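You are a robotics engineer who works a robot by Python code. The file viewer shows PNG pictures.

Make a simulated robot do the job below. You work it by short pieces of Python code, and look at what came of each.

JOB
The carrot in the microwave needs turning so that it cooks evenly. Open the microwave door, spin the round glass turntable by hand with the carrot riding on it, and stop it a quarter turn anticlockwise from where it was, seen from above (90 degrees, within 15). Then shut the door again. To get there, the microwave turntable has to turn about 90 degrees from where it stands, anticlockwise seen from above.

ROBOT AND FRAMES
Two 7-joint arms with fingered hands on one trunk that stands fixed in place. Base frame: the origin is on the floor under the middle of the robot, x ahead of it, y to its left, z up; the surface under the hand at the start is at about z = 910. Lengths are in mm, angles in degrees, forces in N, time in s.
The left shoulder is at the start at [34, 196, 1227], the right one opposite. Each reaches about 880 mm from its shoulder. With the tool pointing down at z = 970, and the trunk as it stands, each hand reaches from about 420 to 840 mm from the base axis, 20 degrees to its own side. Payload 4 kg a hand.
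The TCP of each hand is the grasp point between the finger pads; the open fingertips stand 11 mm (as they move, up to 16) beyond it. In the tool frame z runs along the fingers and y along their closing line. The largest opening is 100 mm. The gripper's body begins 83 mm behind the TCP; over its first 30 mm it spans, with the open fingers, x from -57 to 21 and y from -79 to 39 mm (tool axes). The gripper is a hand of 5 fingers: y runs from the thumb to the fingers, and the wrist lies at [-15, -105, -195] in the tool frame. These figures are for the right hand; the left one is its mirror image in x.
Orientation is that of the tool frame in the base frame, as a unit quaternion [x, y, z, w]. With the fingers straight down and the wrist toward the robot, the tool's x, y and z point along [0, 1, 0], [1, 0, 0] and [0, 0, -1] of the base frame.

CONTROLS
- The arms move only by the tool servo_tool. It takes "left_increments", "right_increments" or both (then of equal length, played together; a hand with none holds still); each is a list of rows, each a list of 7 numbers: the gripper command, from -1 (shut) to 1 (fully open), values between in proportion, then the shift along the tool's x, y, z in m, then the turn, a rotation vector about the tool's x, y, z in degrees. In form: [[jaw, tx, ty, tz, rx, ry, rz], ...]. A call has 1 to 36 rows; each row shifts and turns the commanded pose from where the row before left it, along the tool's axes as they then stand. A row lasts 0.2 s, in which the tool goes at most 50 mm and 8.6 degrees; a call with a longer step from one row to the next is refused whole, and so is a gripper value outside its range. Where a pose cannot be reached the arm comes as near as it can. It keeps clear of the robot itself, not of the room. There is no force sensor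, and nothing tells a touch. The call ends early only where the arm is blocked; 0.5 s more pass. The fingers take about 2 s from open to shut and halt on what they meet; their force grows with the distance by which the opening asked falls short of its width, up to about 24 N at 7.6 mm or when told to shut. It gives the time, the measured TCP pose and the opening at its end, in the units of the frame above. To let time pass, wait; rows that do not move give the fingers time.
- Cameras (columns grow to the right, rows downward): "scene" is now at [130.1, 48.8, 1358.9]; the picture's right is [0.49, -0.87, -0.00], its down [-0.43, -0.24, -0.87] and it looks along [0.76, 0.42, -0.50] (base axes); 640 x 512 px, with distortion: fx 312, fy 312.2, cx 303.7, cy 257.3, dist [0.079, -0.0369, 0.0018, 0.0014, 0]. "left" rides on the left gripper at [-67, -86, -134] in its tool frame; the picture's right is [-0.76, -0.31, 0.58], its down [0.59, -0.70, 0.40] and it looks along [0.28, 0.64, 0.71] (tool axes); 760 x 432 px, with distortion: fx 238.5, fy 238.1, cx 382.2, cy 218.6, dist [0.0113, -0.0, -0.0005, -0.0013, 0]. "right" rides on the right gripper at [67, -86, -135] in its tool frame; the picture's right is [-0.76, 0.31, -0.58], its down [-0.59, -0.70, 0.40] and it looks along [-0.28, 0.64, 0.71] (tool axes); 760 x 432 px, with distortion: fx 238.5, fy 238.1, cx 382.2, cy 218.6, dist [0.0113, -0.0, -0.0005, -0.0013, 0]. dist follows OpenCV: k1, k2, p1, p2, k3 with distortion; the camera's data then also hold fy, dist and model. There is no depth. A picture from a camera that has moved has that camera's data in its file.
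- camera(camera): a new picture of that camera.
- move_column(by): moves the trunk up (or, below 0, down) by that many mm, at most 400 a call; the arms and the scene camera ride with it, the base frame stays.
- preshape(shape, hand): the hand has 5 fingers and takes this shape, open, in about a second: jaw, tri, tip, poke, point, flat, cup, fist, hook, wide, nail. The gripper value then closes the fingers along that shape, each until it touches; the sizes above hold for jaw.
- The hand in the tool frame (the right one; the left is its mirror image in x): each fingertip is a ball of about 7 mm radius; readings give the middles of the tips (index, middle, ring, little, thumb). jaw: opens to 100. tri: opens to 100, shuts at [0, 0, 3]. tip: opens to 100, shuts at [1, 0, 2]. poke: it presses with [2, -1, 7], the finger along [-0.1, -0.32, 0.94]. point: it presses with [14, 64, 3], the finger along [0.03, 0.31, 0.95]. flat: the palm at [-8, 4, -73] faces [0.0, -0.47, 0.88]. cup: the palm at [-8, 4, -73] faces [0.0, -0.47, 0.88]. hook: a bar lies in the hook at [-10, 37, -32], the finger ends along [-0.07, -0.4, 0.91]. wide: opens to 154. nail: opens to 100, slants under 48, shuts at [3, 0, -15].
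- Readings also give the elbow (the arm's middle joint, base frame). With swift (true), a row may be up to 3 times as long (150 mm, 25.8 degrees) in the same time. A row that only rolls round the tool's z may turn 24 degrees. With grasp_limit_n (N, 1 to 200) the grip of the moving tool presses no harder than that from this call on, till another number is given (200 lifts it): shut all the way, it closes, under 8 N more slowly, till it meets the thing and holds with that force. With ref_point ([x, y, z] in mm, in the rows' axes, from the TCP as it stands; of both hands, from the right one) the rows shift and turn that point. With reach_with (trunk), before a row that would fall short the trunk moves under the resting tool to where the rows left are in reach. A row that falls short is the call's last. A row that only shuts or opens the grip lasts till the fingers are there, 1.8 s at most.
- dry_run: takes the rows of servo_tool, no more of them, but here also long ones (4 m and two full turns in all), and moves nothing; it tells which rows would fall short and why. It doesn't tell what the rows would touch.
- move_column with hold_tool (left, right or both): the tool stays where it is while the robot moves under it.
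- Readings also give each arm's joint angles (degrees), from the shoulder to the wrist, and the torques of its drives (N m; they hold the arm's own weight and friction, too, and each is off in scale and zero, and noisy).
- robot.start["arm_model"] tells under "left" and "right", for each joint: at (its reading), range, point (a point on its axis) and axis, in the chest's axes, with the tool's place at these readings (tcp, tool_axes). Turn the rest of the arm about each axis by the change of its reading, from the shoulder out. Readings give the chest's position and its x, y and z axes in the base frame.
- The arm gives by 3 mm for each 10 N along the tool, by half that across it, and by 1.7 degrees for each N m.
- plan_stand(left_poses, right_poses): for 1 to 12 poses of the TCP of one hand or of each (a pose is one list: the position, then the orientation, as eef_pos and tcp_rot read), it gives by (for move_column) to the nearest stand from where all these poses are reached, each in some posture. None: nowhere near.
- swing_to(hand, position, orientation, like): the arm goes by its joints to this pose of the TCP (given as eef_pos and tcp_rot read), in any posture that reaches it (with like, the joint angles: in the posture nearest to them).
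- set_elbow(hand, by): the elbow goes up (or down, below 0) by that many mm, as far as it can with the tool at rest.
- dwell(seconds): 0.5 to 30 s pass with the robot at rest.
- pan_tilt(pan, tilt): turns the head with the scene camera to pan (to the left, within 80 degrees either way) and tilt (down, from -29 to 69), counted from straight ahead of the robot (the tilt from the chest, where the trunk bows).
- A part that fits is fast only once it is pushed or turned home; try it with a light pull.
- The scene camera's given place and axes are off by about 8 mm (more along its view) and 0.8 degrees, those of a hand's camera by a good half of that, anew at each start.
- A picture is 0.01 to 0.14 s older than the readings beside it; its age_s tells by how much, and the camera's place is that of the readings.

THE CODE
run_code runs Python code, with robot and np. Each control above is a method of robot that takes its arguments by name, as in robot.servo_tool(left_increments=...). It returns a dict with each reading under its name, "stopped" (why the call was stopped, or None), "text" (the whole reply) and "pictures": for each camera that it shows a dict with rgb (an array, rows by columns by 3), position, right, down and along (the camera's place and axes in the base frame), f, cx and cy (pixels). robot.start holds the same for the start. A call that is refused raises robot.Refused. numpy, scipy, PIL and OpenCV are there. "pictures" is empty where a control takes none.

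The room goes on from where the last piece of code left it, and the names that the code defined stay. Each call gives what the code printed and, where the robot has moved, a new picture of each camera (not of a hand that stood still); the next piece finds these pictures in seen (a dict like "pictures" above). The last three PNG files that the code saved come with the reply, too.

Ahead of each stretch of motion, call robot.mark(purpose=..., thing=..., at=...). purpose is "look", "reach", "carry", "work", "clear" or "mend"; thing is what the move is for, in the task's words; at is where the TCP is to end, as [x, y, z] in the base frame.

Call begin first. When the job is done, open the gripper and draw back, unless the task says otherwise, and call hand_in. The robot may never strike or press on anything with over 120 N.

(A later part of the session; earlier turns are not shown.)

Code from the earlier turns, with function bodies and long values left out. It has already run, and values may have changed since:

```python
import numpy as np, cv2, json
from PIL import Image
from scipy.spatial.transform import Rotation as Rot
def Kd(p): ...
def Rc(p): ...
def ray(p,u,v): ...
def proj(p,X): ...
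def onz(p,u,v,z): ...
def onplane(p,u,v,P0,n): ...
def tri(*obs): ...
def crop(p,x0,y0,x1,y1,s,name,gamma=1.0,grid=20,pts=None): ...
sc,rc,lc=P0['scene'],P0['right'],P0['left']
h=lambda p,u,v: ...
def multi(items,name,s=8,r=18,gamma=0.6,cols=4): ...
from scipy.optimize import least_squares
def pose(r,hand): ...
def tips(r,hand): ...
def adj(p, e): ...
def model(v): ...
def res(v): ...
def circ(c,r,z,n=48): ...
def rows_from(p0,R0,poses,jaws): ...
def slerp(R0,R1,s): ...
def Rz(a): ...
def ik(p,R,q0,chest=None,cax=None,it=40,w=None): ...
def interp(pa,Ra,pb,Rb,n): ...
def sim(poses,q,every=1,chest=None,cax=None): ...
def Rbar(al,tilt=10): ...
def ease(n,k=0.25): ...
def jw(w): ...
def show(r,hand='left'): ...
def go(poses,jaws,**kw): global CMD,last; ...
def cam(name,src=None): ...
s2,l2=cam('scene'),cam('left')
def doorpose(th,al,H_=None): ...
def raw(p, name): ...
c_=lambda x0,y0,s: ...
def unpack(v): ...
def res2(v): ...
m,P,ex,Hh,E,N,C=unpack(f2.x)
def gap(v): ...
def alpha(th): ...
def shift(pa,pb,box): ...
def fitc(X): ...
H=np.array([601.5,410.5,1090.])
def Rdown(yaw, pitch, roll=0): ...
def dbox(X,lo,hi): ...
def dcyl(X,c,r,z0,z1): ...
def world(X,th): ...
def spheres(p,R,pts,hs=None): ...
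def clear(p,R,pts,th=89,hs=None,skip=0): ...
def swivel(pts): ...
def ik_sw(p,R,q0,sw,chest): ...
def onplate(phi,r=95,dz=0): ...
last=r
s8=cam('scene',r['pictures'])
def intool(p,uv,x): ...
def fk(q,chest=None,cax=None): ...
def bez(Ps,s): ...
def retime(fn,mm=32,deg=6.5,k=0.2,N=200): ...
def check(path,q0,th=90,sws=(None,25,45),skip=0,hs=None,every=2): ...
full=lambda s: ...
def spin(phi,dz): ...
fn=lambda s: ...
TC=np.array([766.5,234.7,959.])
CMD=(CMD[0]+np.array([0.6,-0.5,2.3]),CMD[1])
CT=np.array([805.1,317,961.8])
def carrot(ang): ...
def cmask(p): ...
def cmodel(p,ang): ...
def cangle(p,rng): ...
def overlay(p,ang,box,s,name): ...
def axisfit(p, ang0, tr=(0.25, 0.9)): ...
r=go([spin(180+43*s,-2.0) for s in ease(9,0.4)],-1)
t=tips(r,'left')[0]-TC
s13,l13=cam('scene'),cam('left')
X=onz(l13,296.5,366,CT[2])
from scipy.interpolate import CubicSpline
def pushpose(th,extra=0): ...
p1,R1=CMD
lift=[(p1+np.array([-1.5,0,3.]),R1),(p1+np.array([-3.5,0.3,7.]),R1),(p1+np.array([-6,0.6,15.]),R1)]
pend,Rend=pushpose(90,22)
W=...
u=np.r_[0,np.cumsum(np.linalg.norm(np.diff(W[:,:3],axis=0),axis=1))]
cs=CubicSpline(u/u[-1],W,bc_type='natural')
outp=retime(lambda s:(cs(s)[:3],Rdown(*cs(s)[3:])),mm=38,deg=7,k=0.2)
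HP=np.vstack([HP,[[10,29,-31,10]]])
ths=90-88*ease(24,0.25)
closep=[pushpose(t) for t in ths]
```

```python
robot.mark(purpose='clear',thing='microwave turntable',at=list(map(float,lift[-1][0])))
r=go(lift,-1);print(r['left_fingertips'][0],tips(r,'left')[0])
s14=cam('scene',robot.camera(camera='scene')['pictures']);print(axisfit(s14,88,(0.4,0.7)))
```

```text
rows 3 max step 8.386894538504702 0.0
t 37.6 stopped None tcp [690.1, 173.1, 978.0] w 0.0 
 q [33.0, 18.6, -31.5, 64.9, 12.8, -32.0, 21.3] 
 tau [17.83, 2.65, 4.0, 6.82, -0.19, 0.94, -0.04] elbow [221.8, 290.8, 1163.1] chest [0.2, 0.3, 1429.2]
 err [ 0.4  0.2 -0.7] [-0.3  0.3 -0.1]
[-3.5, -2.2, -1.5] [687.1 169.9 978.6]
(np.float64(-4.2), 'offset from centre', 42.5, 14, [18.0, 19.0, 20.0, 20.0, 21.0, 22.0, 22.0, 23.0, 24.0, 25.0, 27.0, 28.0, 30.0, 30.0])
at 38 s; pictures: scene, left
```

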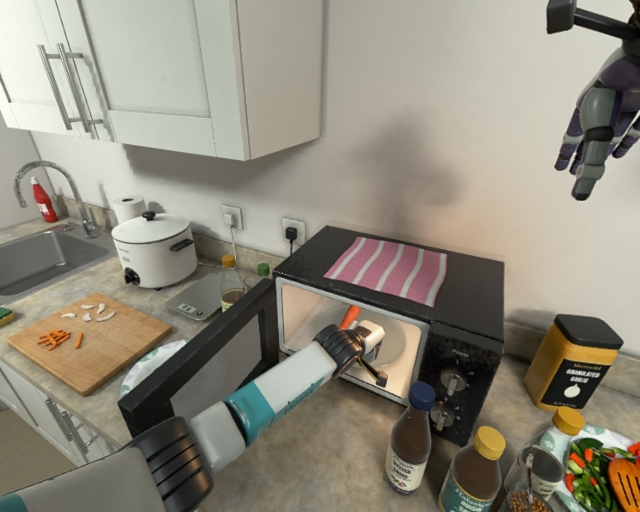

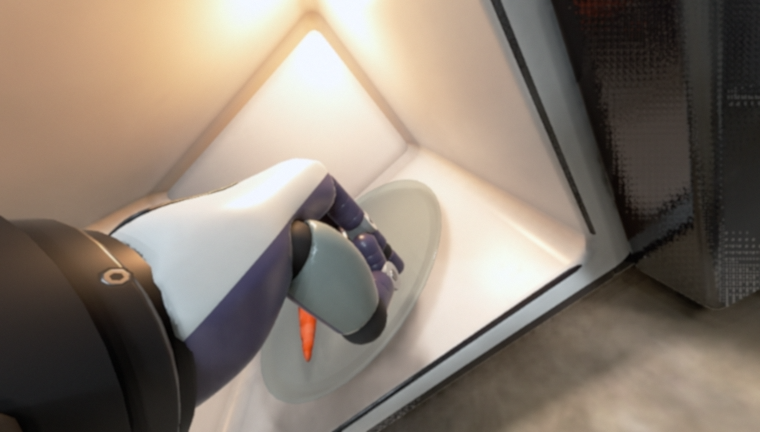

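```python
W=np.array([np.r_[lift[-1][0],-7.3,70],[636,197,1010,1,70],[556,215,1100,7,70],[480,255,1190,-2,72],[410,358,1228,-26,74],[376,440,1212,-41,75],[367,460,1160,-45,75],np.r_[pend,-45,75]])
u=np.r_[0,np.cumsum(np.linalg.norm(np.diff(W[:,:3],axis=0),axis=1))];cs=CubicSpline(u/u[-1],W,bc_type='natural')
outp=retime(lambda s:(cs(s)[:3],Rdown(*cs(s)[3:])),mm=38,deg=7,k=0.2)
def minclear(path,q,th,hs=HP,only=None):
    res_=[]
    for i,(p,R) in enumerate(path):
        q,e=ik(p,R,q);pts=fk(q)[2];t=th if np.isscalar(th) else th[i]
        sp=spheres(p,R,pts,hs);w=world(sp[:,:3],t);n=len(hs)
        res_.append([(w['door']-sp[:,3])[:n].min(),(w['door']-sp[:,3])[n:].min()]+[(w[k]-sp[:,3]).min() for k in('handle','mw','bottle','cab')]+[swivel(pts),e*1e3])
    return np.array(res_),q
c1,q1=minclear(outp,last['left_joint angles'],90);print('door-hand door-arm handle mw bottle cab swivel err');print(np.round(c1))
c2,q2=minclear(closep,q1,ths);print(np.round(c2[::2]))
print(robot.dry_run(left_increments=rows_from(*CMD,outp+closep[3::4],-1))['text'][:22])
```

```text
door-hand door-arm handle mw bottle cab swivel err
[[142.  40. 106.  24.  32. 313.  36.   0.]
 [139.  40. 105.  33.  30. 311.  35.   0.]
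 [131.  41. 107.  31.  30. 307.  33.   0.]
 [121.  46. 110.  34.  29. 302.  32.   0.]
 [117.  46. 112.  33.  34. 296.  32.   0.]
 [113.  46. 112.  47.  54. 281.  32.   0.]
 [108.  43. 109.  63.  86. 262.  33.   0.]
 [104.  38. 105.  85. 125. 242.  36.   0.]
 [ 96.  38. 104. 111. 154. 221.  39.   0.]
 [ 88.  53. 112. 139. 185. 203.  44.   0.]
 [ 80.  84. 133. 164. 217. 190.  50.   0.]
 [ 72. 110. 156. 185. 251. 183.  55.   0.]
 [ 52. 131. 162. 200. 287. 182.  57.   0.]
 [ 43. 147. 145. 212. 324. 186.  57.   0.]
 [ 39. 161. 122. 223. 359. 196.  56.   0.]
 [ 33. 164.  95. 230. 382. 214.  56.   0.]
 [ 36. 153.  71. 231. 388. 239.  57.   0.]
 [ 27. 139.  49. 230. 386. 260.  57.   0.]
 [ 25. 128.  37. 229. 383. 275.  58.   0.]
 [ 21. 123.  33. 229. 380. 282.  58.   0.]]
[[  1. 111.  26. 224. 355. 283.  58.   0.]
 [  2. 119.  28. 223. 340. 284.  58.   0.]
 [  2. 132.  31. 221. 313. 284.  58.   0.]
 [  2. 139.  34. 216. 278. 283.  57.   0.]
 [  1. 145.  36. 205. 243. 281.  56.   0.]
 [ -0. 150.  38. 190. 208. 280.  52.   0.]
 [ -1. 153.  40. 170. 173. 279.  47.   0.]
 [ -1. 155.  42. 147. 141. 278.  40.   0.]
 [ -1. 156.  44. 120. 115. 278.  34.   0.]
 [ -1. 157.  46.  88.  97. 272.  29.   0.]
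 [ -1. 156.  48.  60.  86. 267.  26.   0.]
 [ -1. 156.  49.  43.  78. 264.  24.   0.]]
every row is in reach
at 38 s; pictures: scene
```

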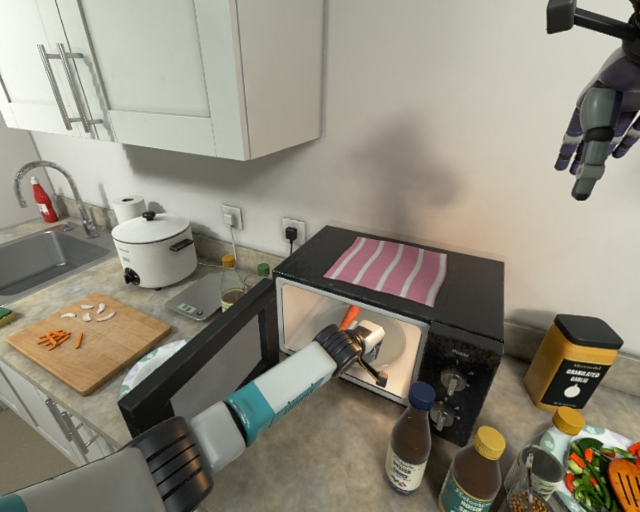

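```python
robot.mark(purpose='reach',thing='microwave door',at=list(map(float,pend)))
r=go(outp,-1);print(r['left_fingertips'],'swivel',swivel(fk(r['left_joint angles'])[2]))
```

```text
rows 20 max step 37.7977337375829 6.963667740955972
t 42.1 stopped None tcp [365.0, 455.3, 1110.7] w 0.0 
 q [-17.4, 47.0, 35.8, 98.7, 95.5, -78.7, -60.9] 
 tau [4.53, 14.35, 6.98, 4.5, 0.57, 0.4, 0.07] elbow [-21.2, 460.5, 1206.8] chest [0.6, 1.2, 1425.9]
 err [-1.5 -0.7 -1.3] [0.  0.1 0.4]
[[-2.7, 2.2, -0.3], [8.5, -11.0, -31.5], [22.4, -14.9, -41.1], [35.4, -16.3, -48.2], [-5.6, -3.0, -38.7]] swivel 51.67471117030538
at 42 s; pictures: scene, left
```

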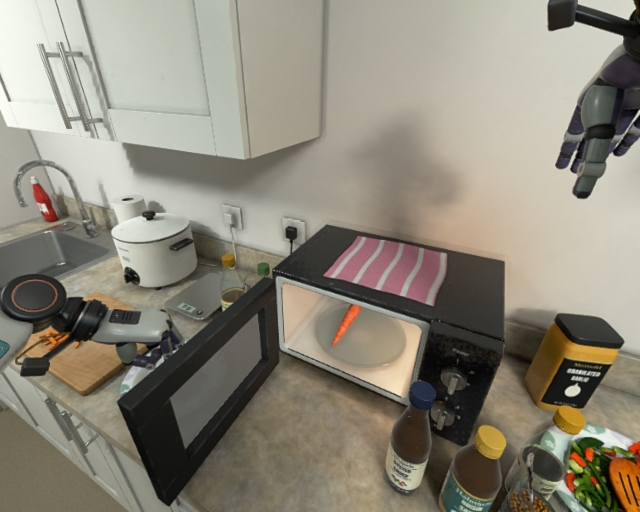

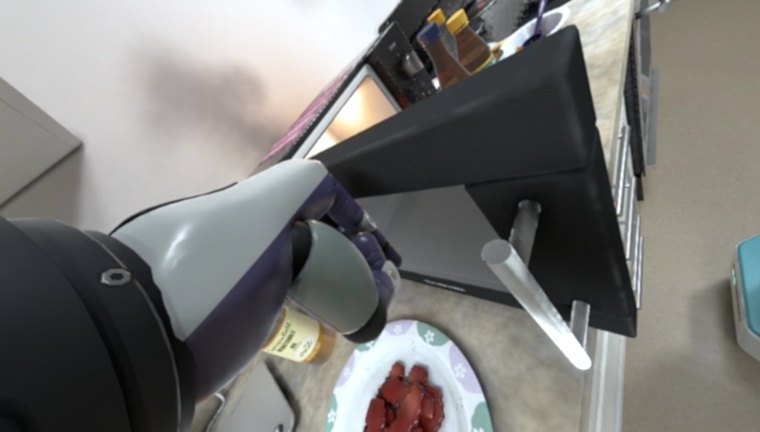

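```python
s15=cam('scene')
b4=axisfit(s8,0,(0.15,0.8));af=axisfit(s15,90,(0.15,0.8));print(b4,af,af[0]-b4[0])
overlay(s15,90,(300,280,420,380),8,'a.png');overlay(s8,0,(300,280,420,380),8,'b.png')
Image.fromarray(np.hstack([np.array(Image.open('b.png')),np.array(Image.open('a.png'))])).save('c.png')
import os;os.remove('a.png');os.remove('b.png')
```

```text
(np.float64(-91.5), 'offset from centre', 39.5, 14, [12.0, 14.0, 15.0, 16.0, 18.0, 20.0, 21.0, 23.0, 25.0, 25.0, 27.0, 28.0, 30.0, 30.0]) (np.float64(-1.1), 'offset from centre', 40.4, 14, [13.0, 16.0, 18.0, 19.0, 19.0, 21.0, 23.0, 24.0, 26.0, 28.0, 29.0, 30.0, 30.0, 31.0]) 90.4
at 42 s; pictures: c.png
```

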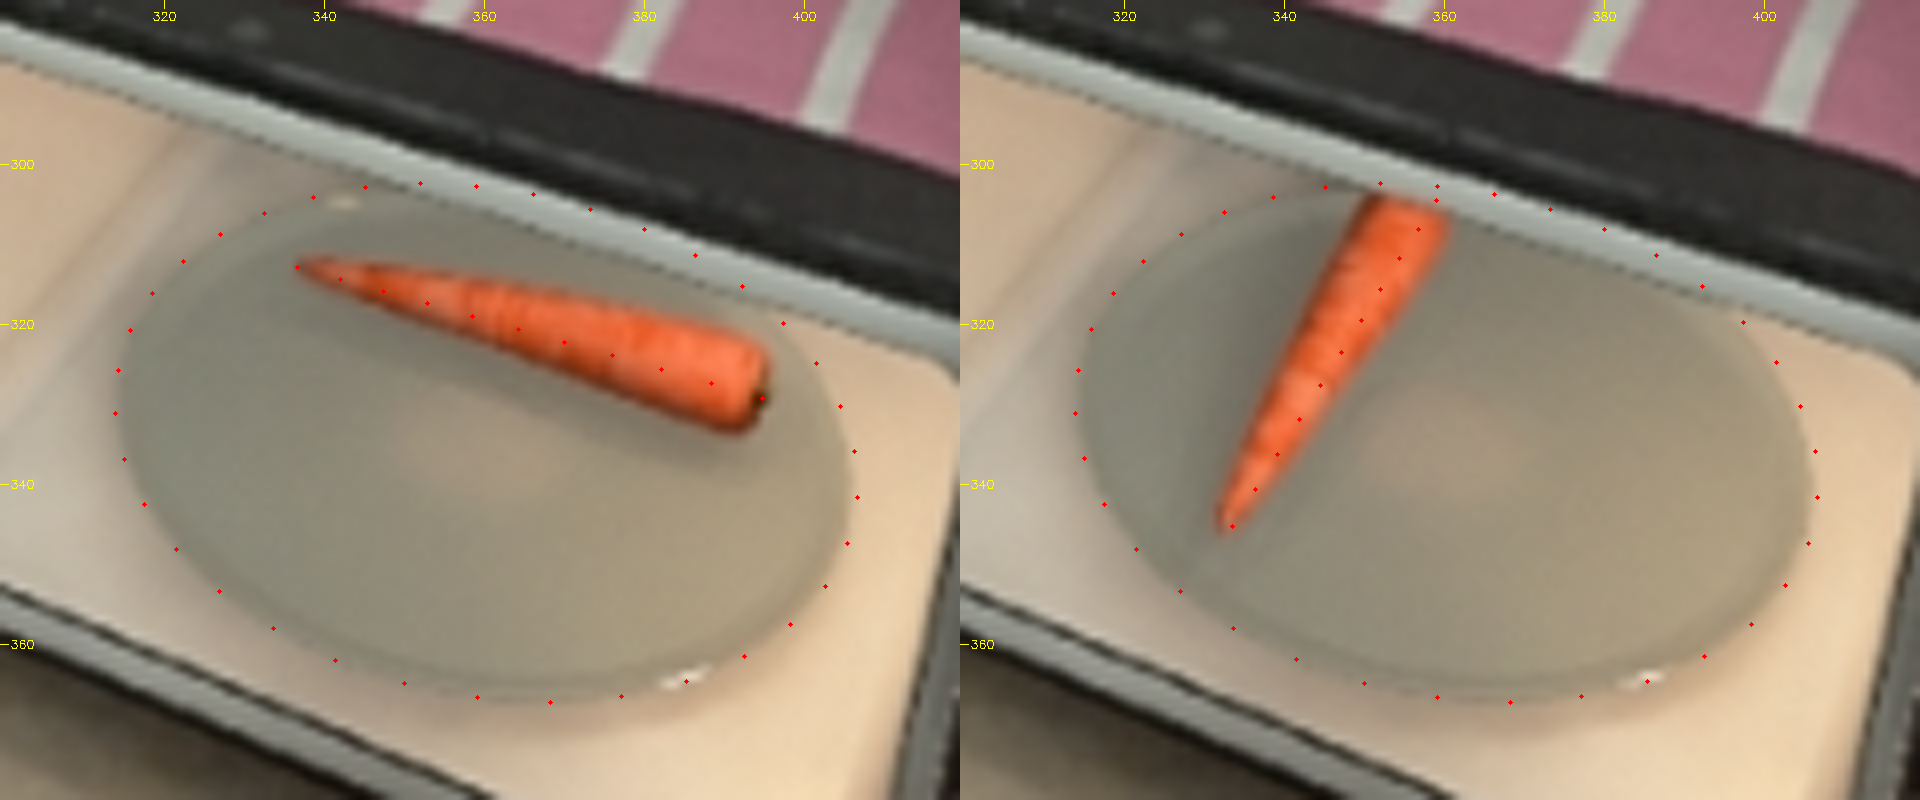

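```python
robot.mark(purpose='work',thing='microwave door',at=list(map(float,pushpose(0)[0])))
ths=[89,87.3,85,82,78.3,74,69.5,65,60.5,56,51.5,47,42.7,38.6,34.7,31,27.7,24.7,22,19.6,17.3,15.1,13,11,9,7.2,5.6,4.5]
path=[pushpose(90,14),pushpose(90,7),pushpose(90,1)]+[pushpose(t) for t in ths]
r=go(path,-1);print(r['left_fingertips'])
```

```text
rows 31 max step 18.177602792368205 2.0955555555555545
t 48.5 stopped None tcp [551.1, 176.7, 1109.3] w 0.0 
 q [14.9, 15.2, -8.7, 113.6, 13.0, -73.3, 8.1] 
 tau [12.16, 2.4, 2.73, 6.89, -0.28, 0.86, 0.09] elbow [137.9, 280.7, 1112.6] chest [1.0, -0.2, 1427.9]
 err [-1.  -2.  -2.7] [ 0.1 -0.1  0.3]
[[-2.7, 2.2, -0.3], [8.5, -11.0, -31.5], [22.4, -14.9, -41.1], [35.4, -16.3, -48.2], [-5.6, -3.0, -38.7]]
at 49 s; pictures: scene, left
```

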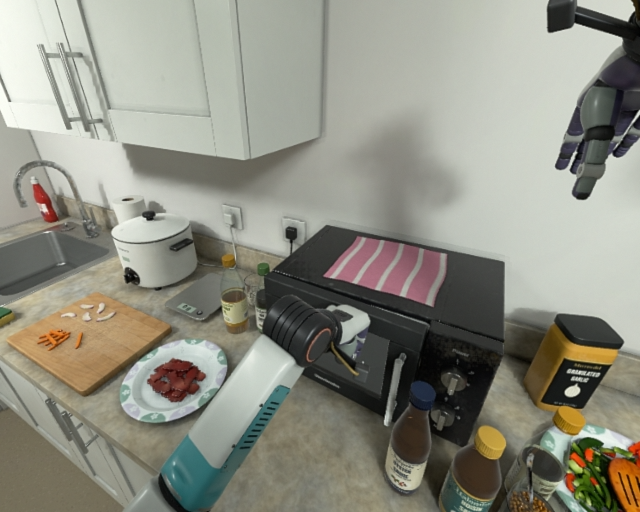

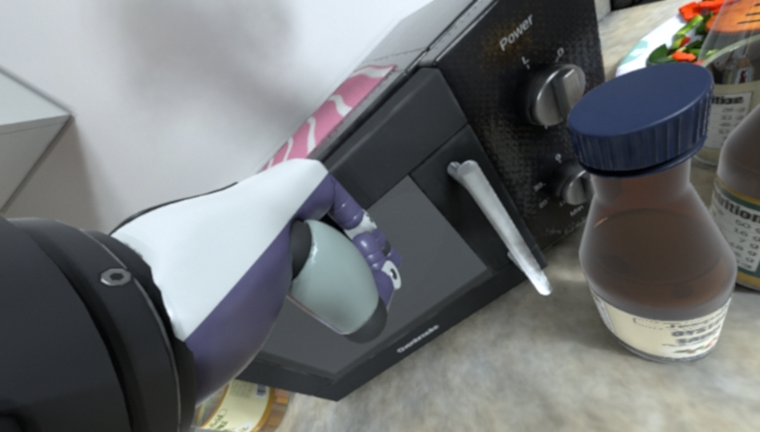

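```python
s16,l16=cam('scene'),cam('left')
pts=np.array([P[k] for k in('hT','hB','dTR','pFR','gr','wn','dBR','cap','dTL','dBL')])
crop(s16,360,300,480,440,8,'a.png',0.6,10,pts)
crop(l16,380,40,620,320,4,'b.png',0.7,20,pts)
print('bottle shift',shift(s15,s16,(385,440,425,490)),'hoisin',shift(s15,s16,(440,440,505,510)))
print(proj(s16,[P['hT'],P['hB']]),proj(l16,[P['hT'],P['hB']]))
```

```text
bottle shift [0.06, 0.33] hoisin [-0.17, 0.35]
[[401.9 355.9]
 [390.2 417.7]] [[454.3 154.6]
 [532.9 274.3]]
at 49 s; pictures: a.png, b.png
```

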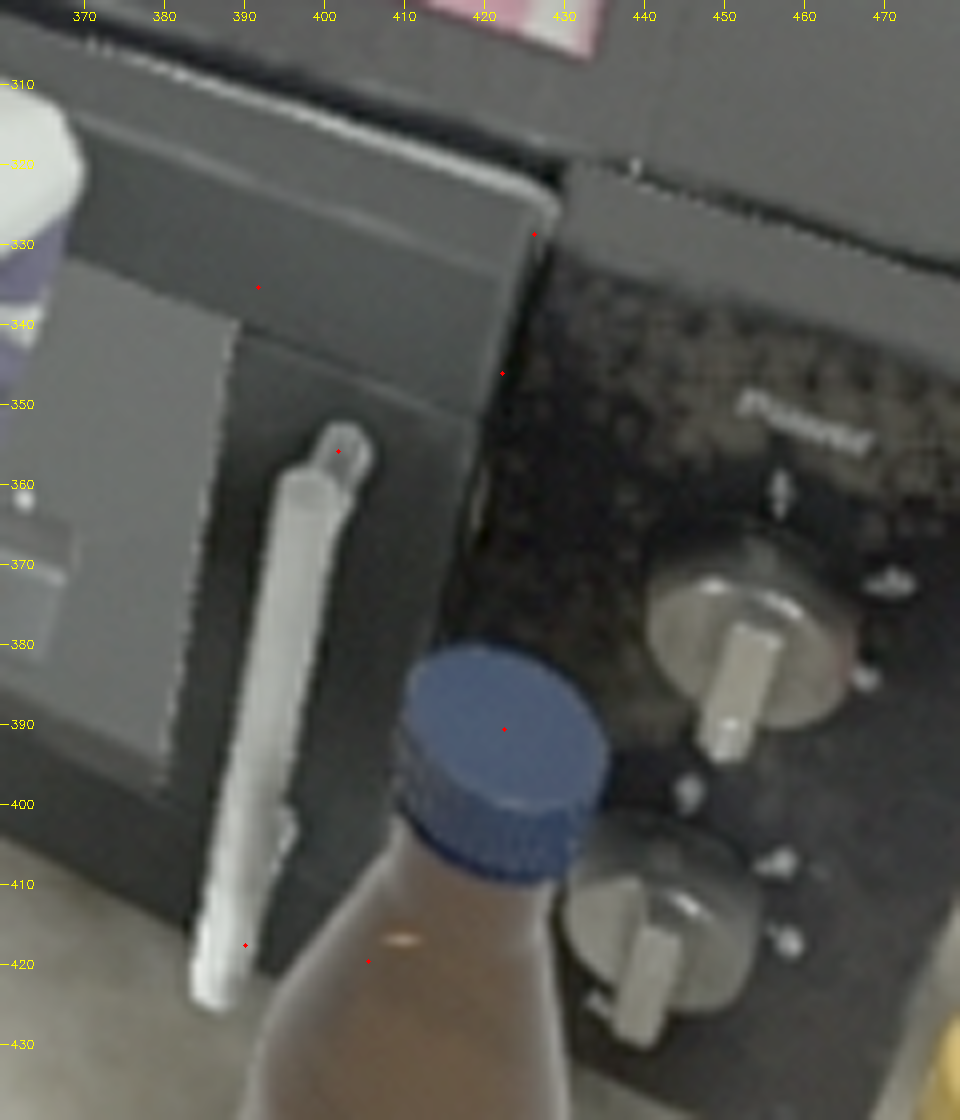

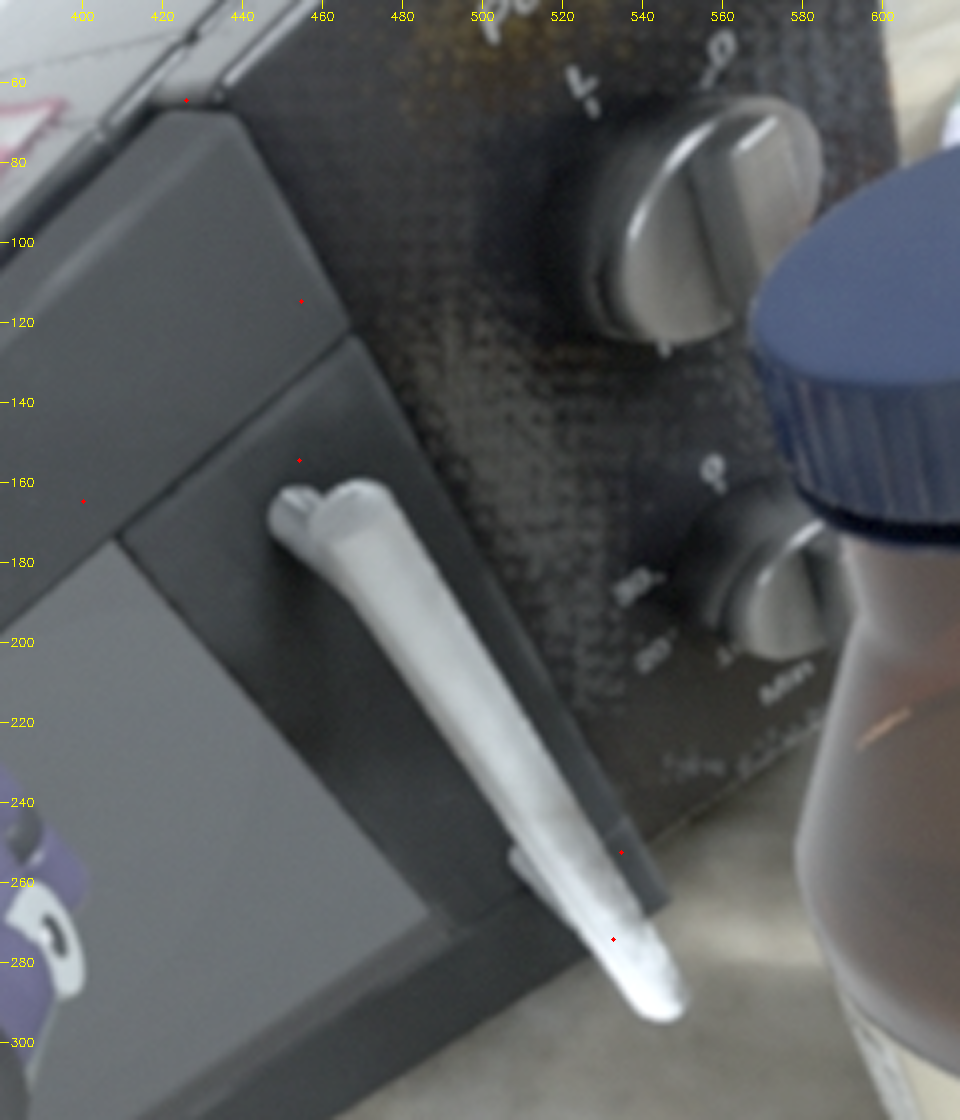

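```python
def doorang(obs_):
    f_=lambda t:np.concatenate([proj(p,H+Rz(-t[0])@(P[k]-H))[0]-[u,v] for p,k,u,v in obs_])
    s=least_squares(f_,[2.]);return round(s.x[0],2),np.round(s.fun,1)
a=c_(360,300,8);b=c_(380,40,4)
print(doorang([(s16,'hT',*a(308,488)),(s16,'gr',*a(478,417)),(s16,'wn',*a(240,322))]))
print(doorang([(l16,'hT',*b(352,510)),(l16,'gr',*b(352,332)),(l16,'wn',*b(120,538))]))
```

```text
(np.float64(2.59), array([0.5, 0.6, 1.1, 0.2, 0.2, 0.1]))
(np.float64(3.5), array([-0.8,  1.2,  1.9, -2.4, -2.3, -0.8]))
at 49 s; pictures: none, as the robot has not moved
```

```python
r=go([pushpose(t) for t in (3.7,2.8,2.0,1.3,0.8)],-1);print(r['left_fingertips'])
s17=cam('scene',robot.camera(camera='scene')['pictures']);l17=cam('left',robot.camera(camera='left')['pictures'])
crop(s17,360,300,480,440,8,'a.png',0.6,10,pts)
crop(l17,380,40,620,320,4,'b.png',0.7,20,pts)
```

```text
rows 5 max step 3.6444615142812906 0.45999999999999963
t 50.0 stopped None tcp [567.0, 174.7, 1109.8] w 0.0 
 q [17.0, 13.8, -9.4, 111.0, 10.3, -73.1, 9.4] 
 tau [12.38, 2.32, 2.57, 7.33, -0.23, 0.88, -0.05] elbow [147.5, 272.5, 1114.0] chest [1.0, -0.3, 1427.9]
 err [ 0.2 -1.3 -2.2] [-0.1  0.2  0.2]
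[[-2.7, 2.2, -0.3], [8.5, -11.0, -31.5], [22.4, -14.9, -41.1], [35.4, -16.3, -48.2], [-5.6, -3.0, -38.7]]
at 50 s; pictures: scene, left, a.png, b.png
```

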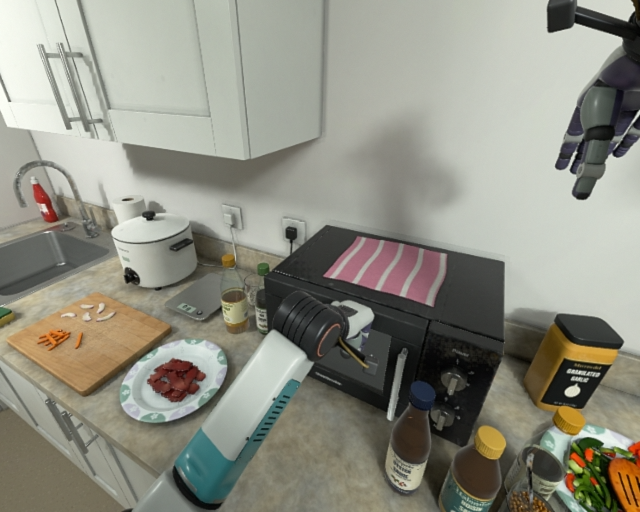

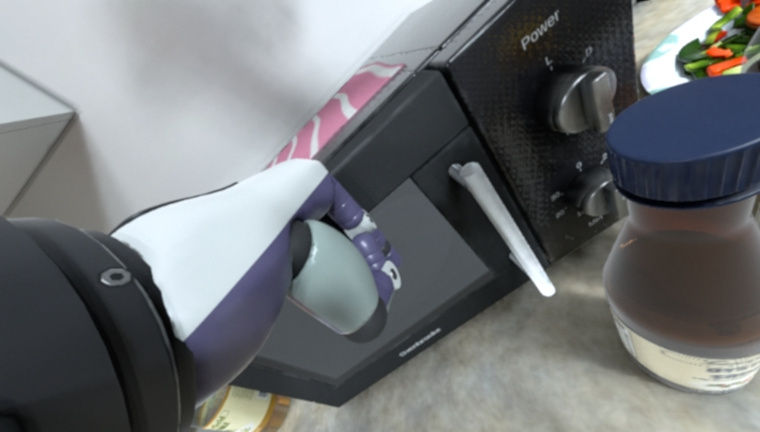

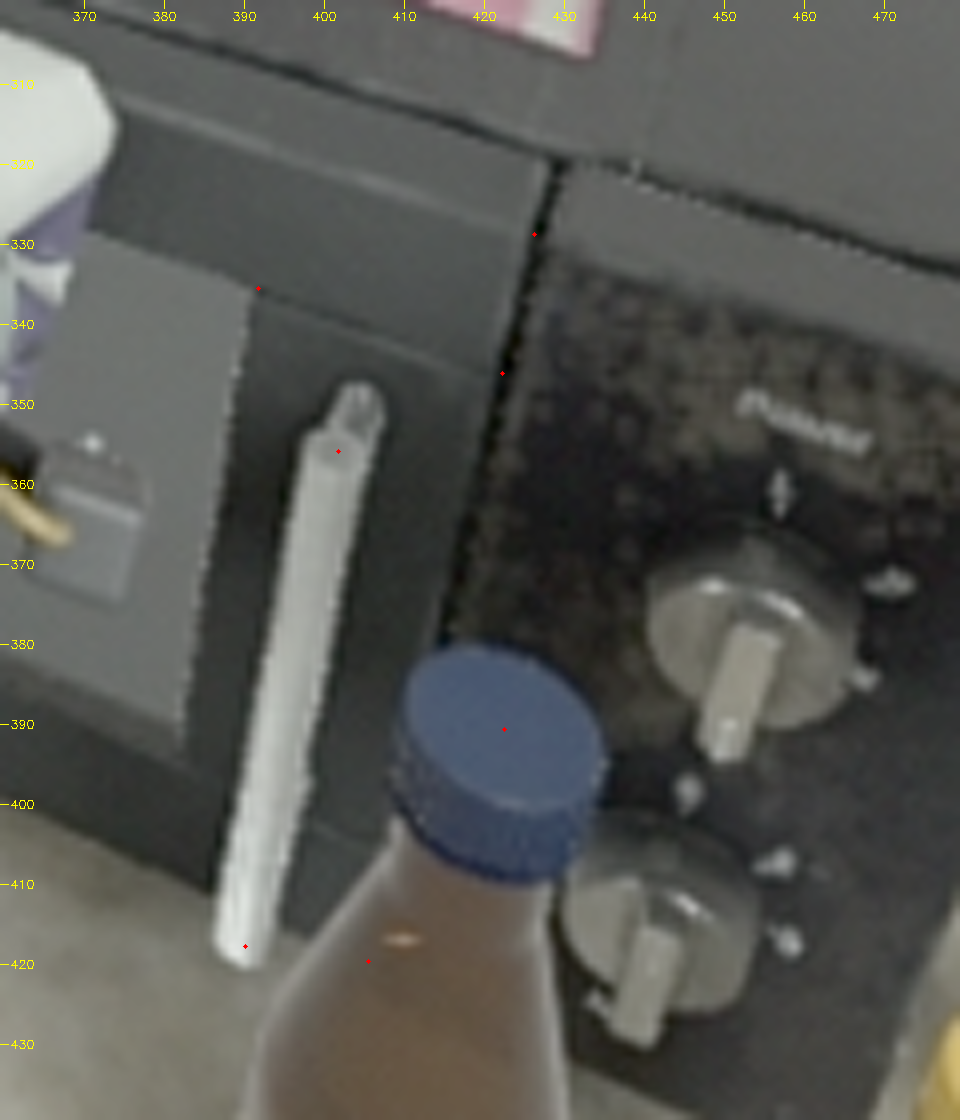

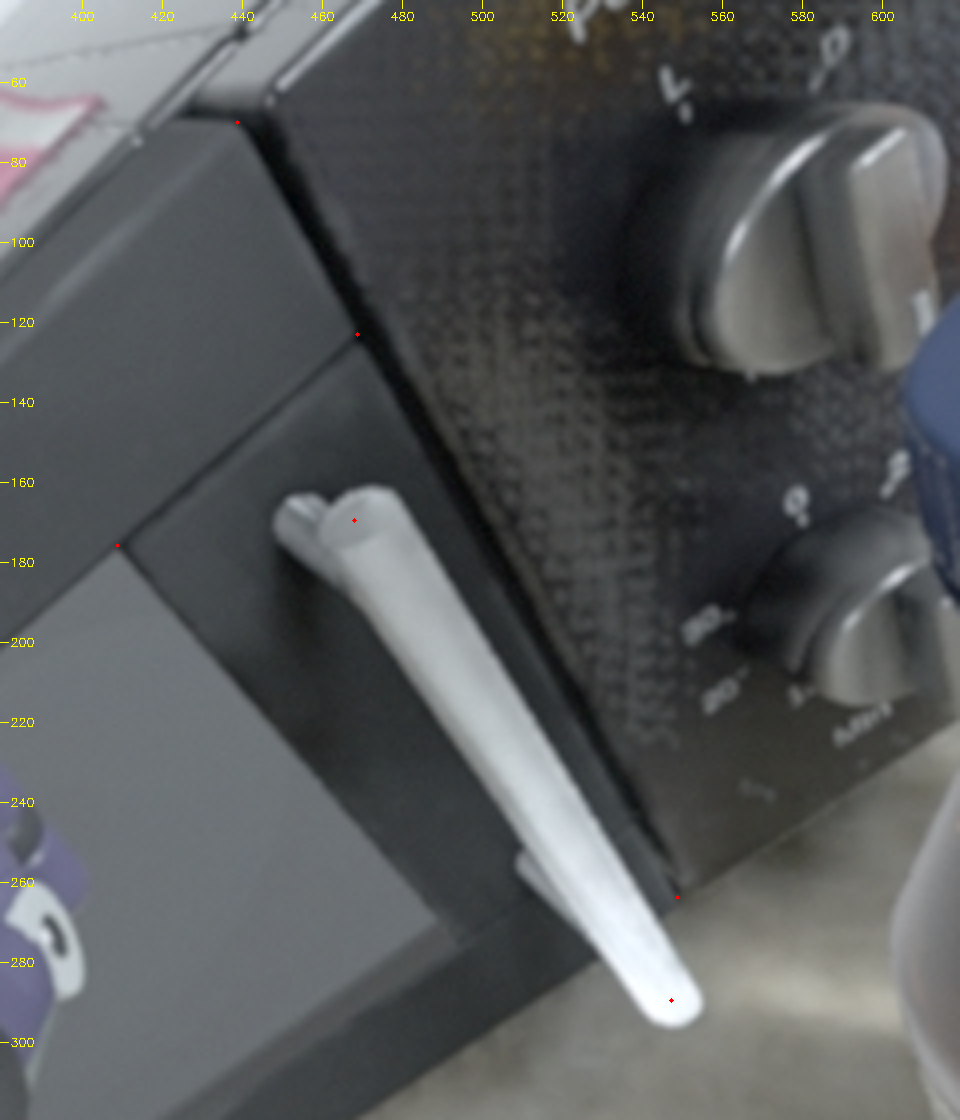

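```python
print(doorang([(s17,'hT',*a(330,447)),(s17,'gr',*a(497,378)),(s17,'wn',*a(255,290))]))
print(doorang([(l17,'hT',*b(362,517)),(l17,'gr',*b(360,340)),(l17,'wn',*b(124,545))]))
multi([(s17,428,321),(sc,453,221),(l17,441,69),(l2,483,170),(l17,549,264),(s17,272,276)],'a.png',s=10,r=20,cols=3)
print(Rot.from_quat(last['left_tcp_rot']).as_matrix()@[10,29,-31]+last['left_eef_pos'])
```

```text
(np.float64(0.18), array([ 0.9,  0.9,  0.5, -0.2,  0.3,  0.1]))
(np.float64(0.18), array([-1.1,  1.6,  0.1, -1. , -1.2,  0.5]))
[ 587.8  182.6 1147.3]
at 50 s; pictures: a.png
```

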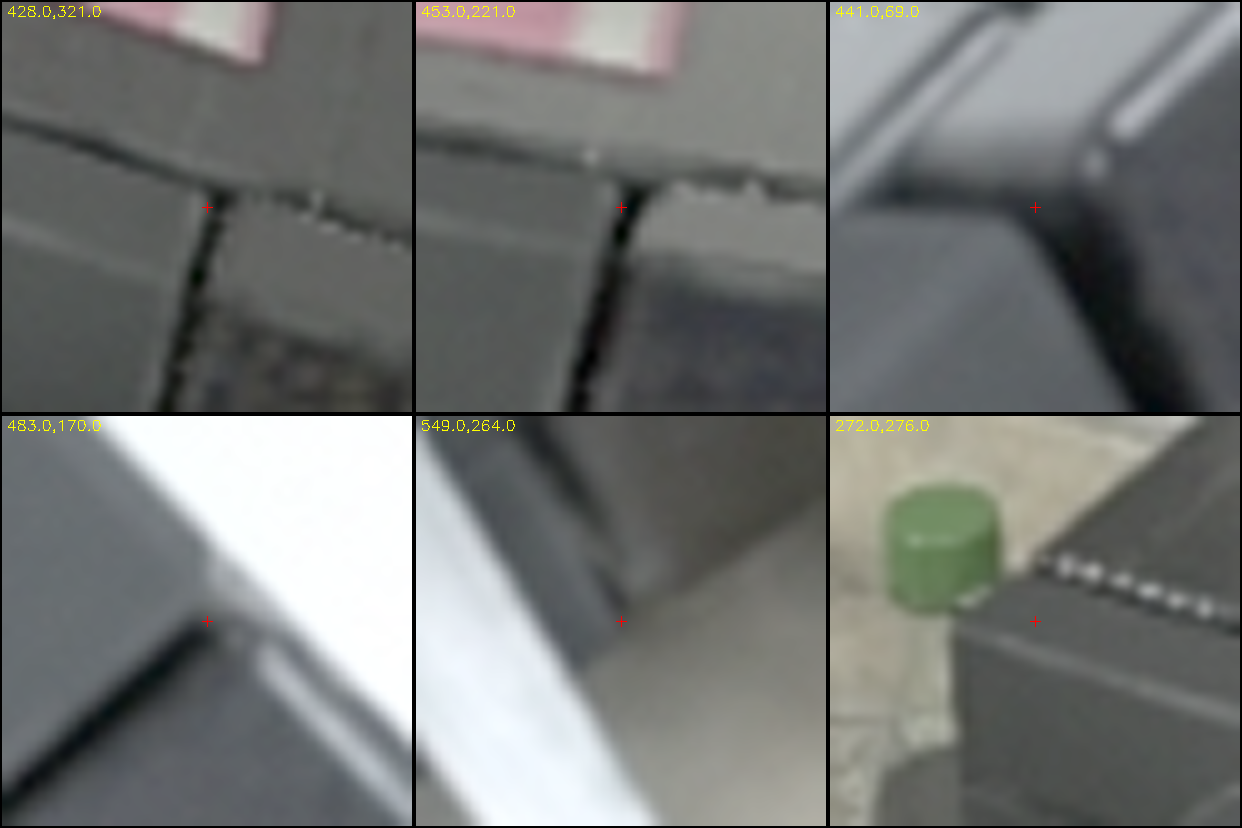

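```python
p1,R1=CMD;p2=np.array([450,235,1190.])
robot.mark(purpose='clear',thing='microwave door',at=list(map(float,p2)))
path=[(bez([p1,p1+[-60,10,10],p2],s),R1) for s in ease(7,0.35)]
print(np.round(minclear(path,last['left_joint angles'],0)[0]))
r=go(path,[-1,-1,-0.5,0,0.5,1,1]);print(r['left_fingertips'],r['left_shape'])
```

```text
[[ 10. 166.  56.  42.  77. 265.  17.   0.]
 [ 27. 184.  63.  60.  86. 270.  18.   0.]
 [ 50. 209.  80.  82.  95. 268.  19.   0.]
 [ 72. 236. 104. 105. 112. 260.  20.   0.]
 [ 97. 264. 132. 128. 135. 247.  21.   0.]
 [118. 287. 155. 148. 154. 236.  22.   0.]
 [128. 298. 167. 158. 164. 231.  23.   0.]]
rows 7 max step 32.465532988233804 0.0
t 51.7 stopped None tcp [449.8, 234.3, 1191.1] w 0.0 
 q [7.7, 23.0, 4.1, 137.8, 23.3, -90.6, 10.9] 
 tau [9.4, 5.42, 3.26, 5.4, -0.21, 0.81, 0.02] elbow [93.1, 331.4, 1121.2] chest [0.8, -0.2, 1427.9]
 err [-0.2 -0.7  1.1] [-0.2  0.1  0.2]
[[-2.7, 2.2, -0.3], [8.5, -11.0, -31.5], [22.4, -14.9, -41.1], [35.4, -16.3, -48.2], [-5.6, -3.0, -38.7]] poke
at 52 s; pictures: scene, left
```

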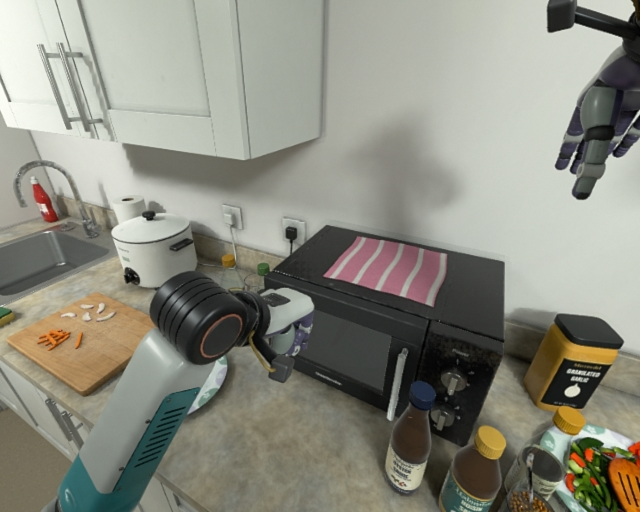

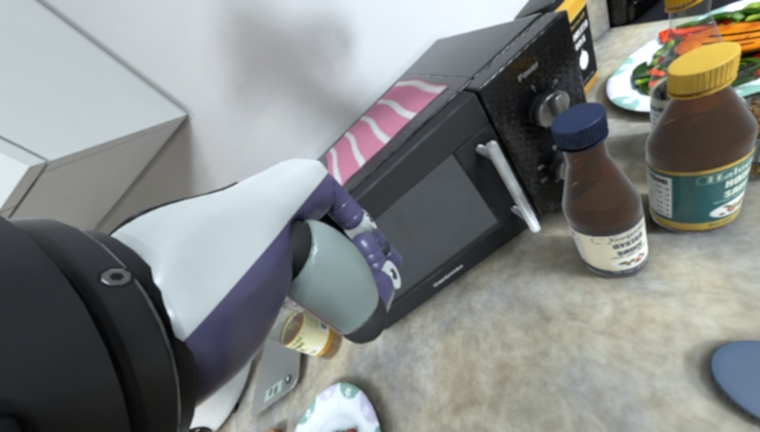

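```python
r=robot.preshape(shape='jaw',hand='left');show(r)
s18=cam('scene',robot.camera(camera='scene')['pictures'])
print('handle',shift(s17,s18,(380,335,412,425)),'panel',shift(s17,s18,(435,335,490,400)),'bottle vs before',shift(s8,s18,(385,440,425,490)),'hoisin',shift(s8,s18,(440,440,505,510)),'towel',shift(s8,s18,(330,235,450,290)))
crop(s18,360,300,480,440,8,'a.png',0.6,10,pts)
```

```text
t 52.6 stopped None tcp [450.1, 234.4, 1191.0] w 97.8 
 q [7.8, 23.1, 4.0, 137.7, 23.4, -90.7, 10.9] 
 tau [9.26, 4.92, 3.44, 5.14, -0.26, 0.94, -0.02] elbow [90.5, 330.8, 1120.6] chest [0.9, -0.2, 1427.9]
handle [0.05, -0.11] panel [0.02, 0.0] bottle vs before [0.11, 0.34] hoisin [-0.15, 0.31] towel [-0.04, 0.36]
at 53 s; pictures: scene, left, a.png
```

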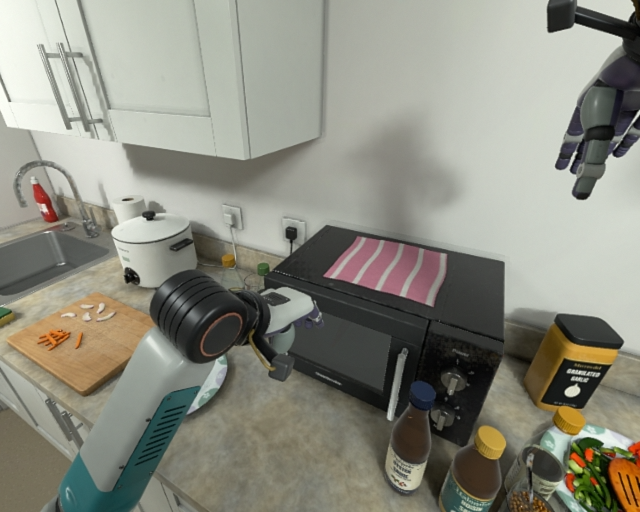

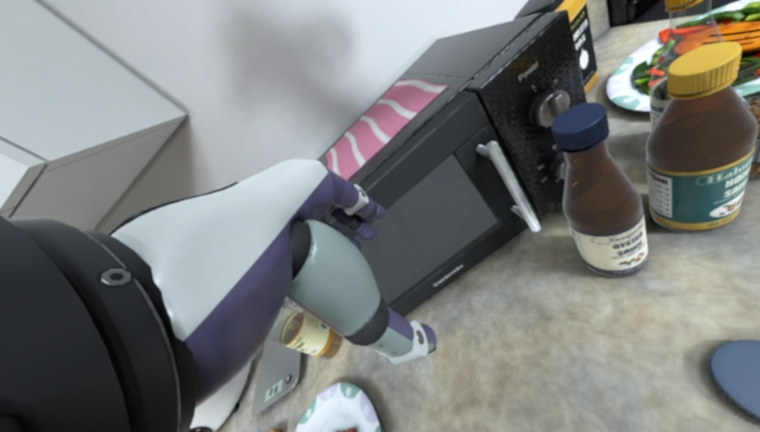

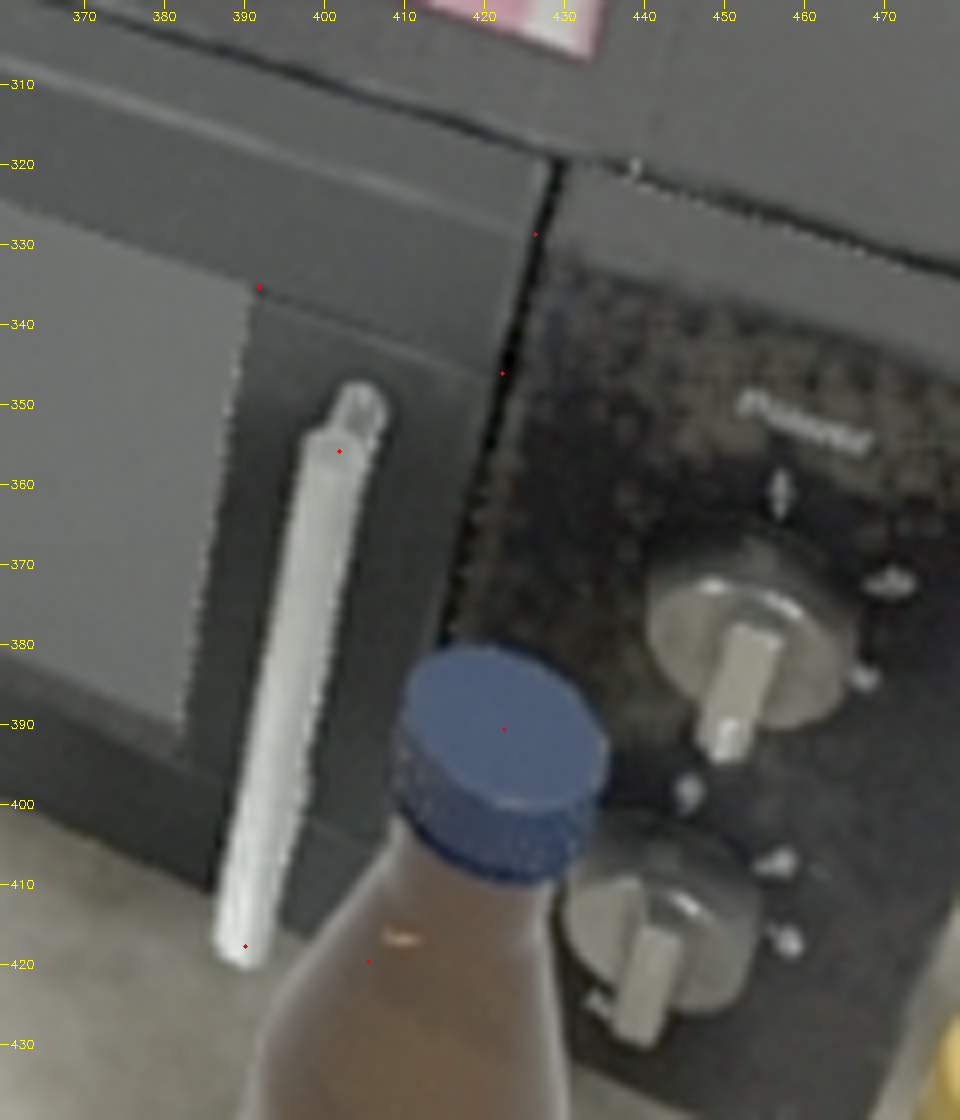

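Request:
hand_in()

```text
Handed in.
```

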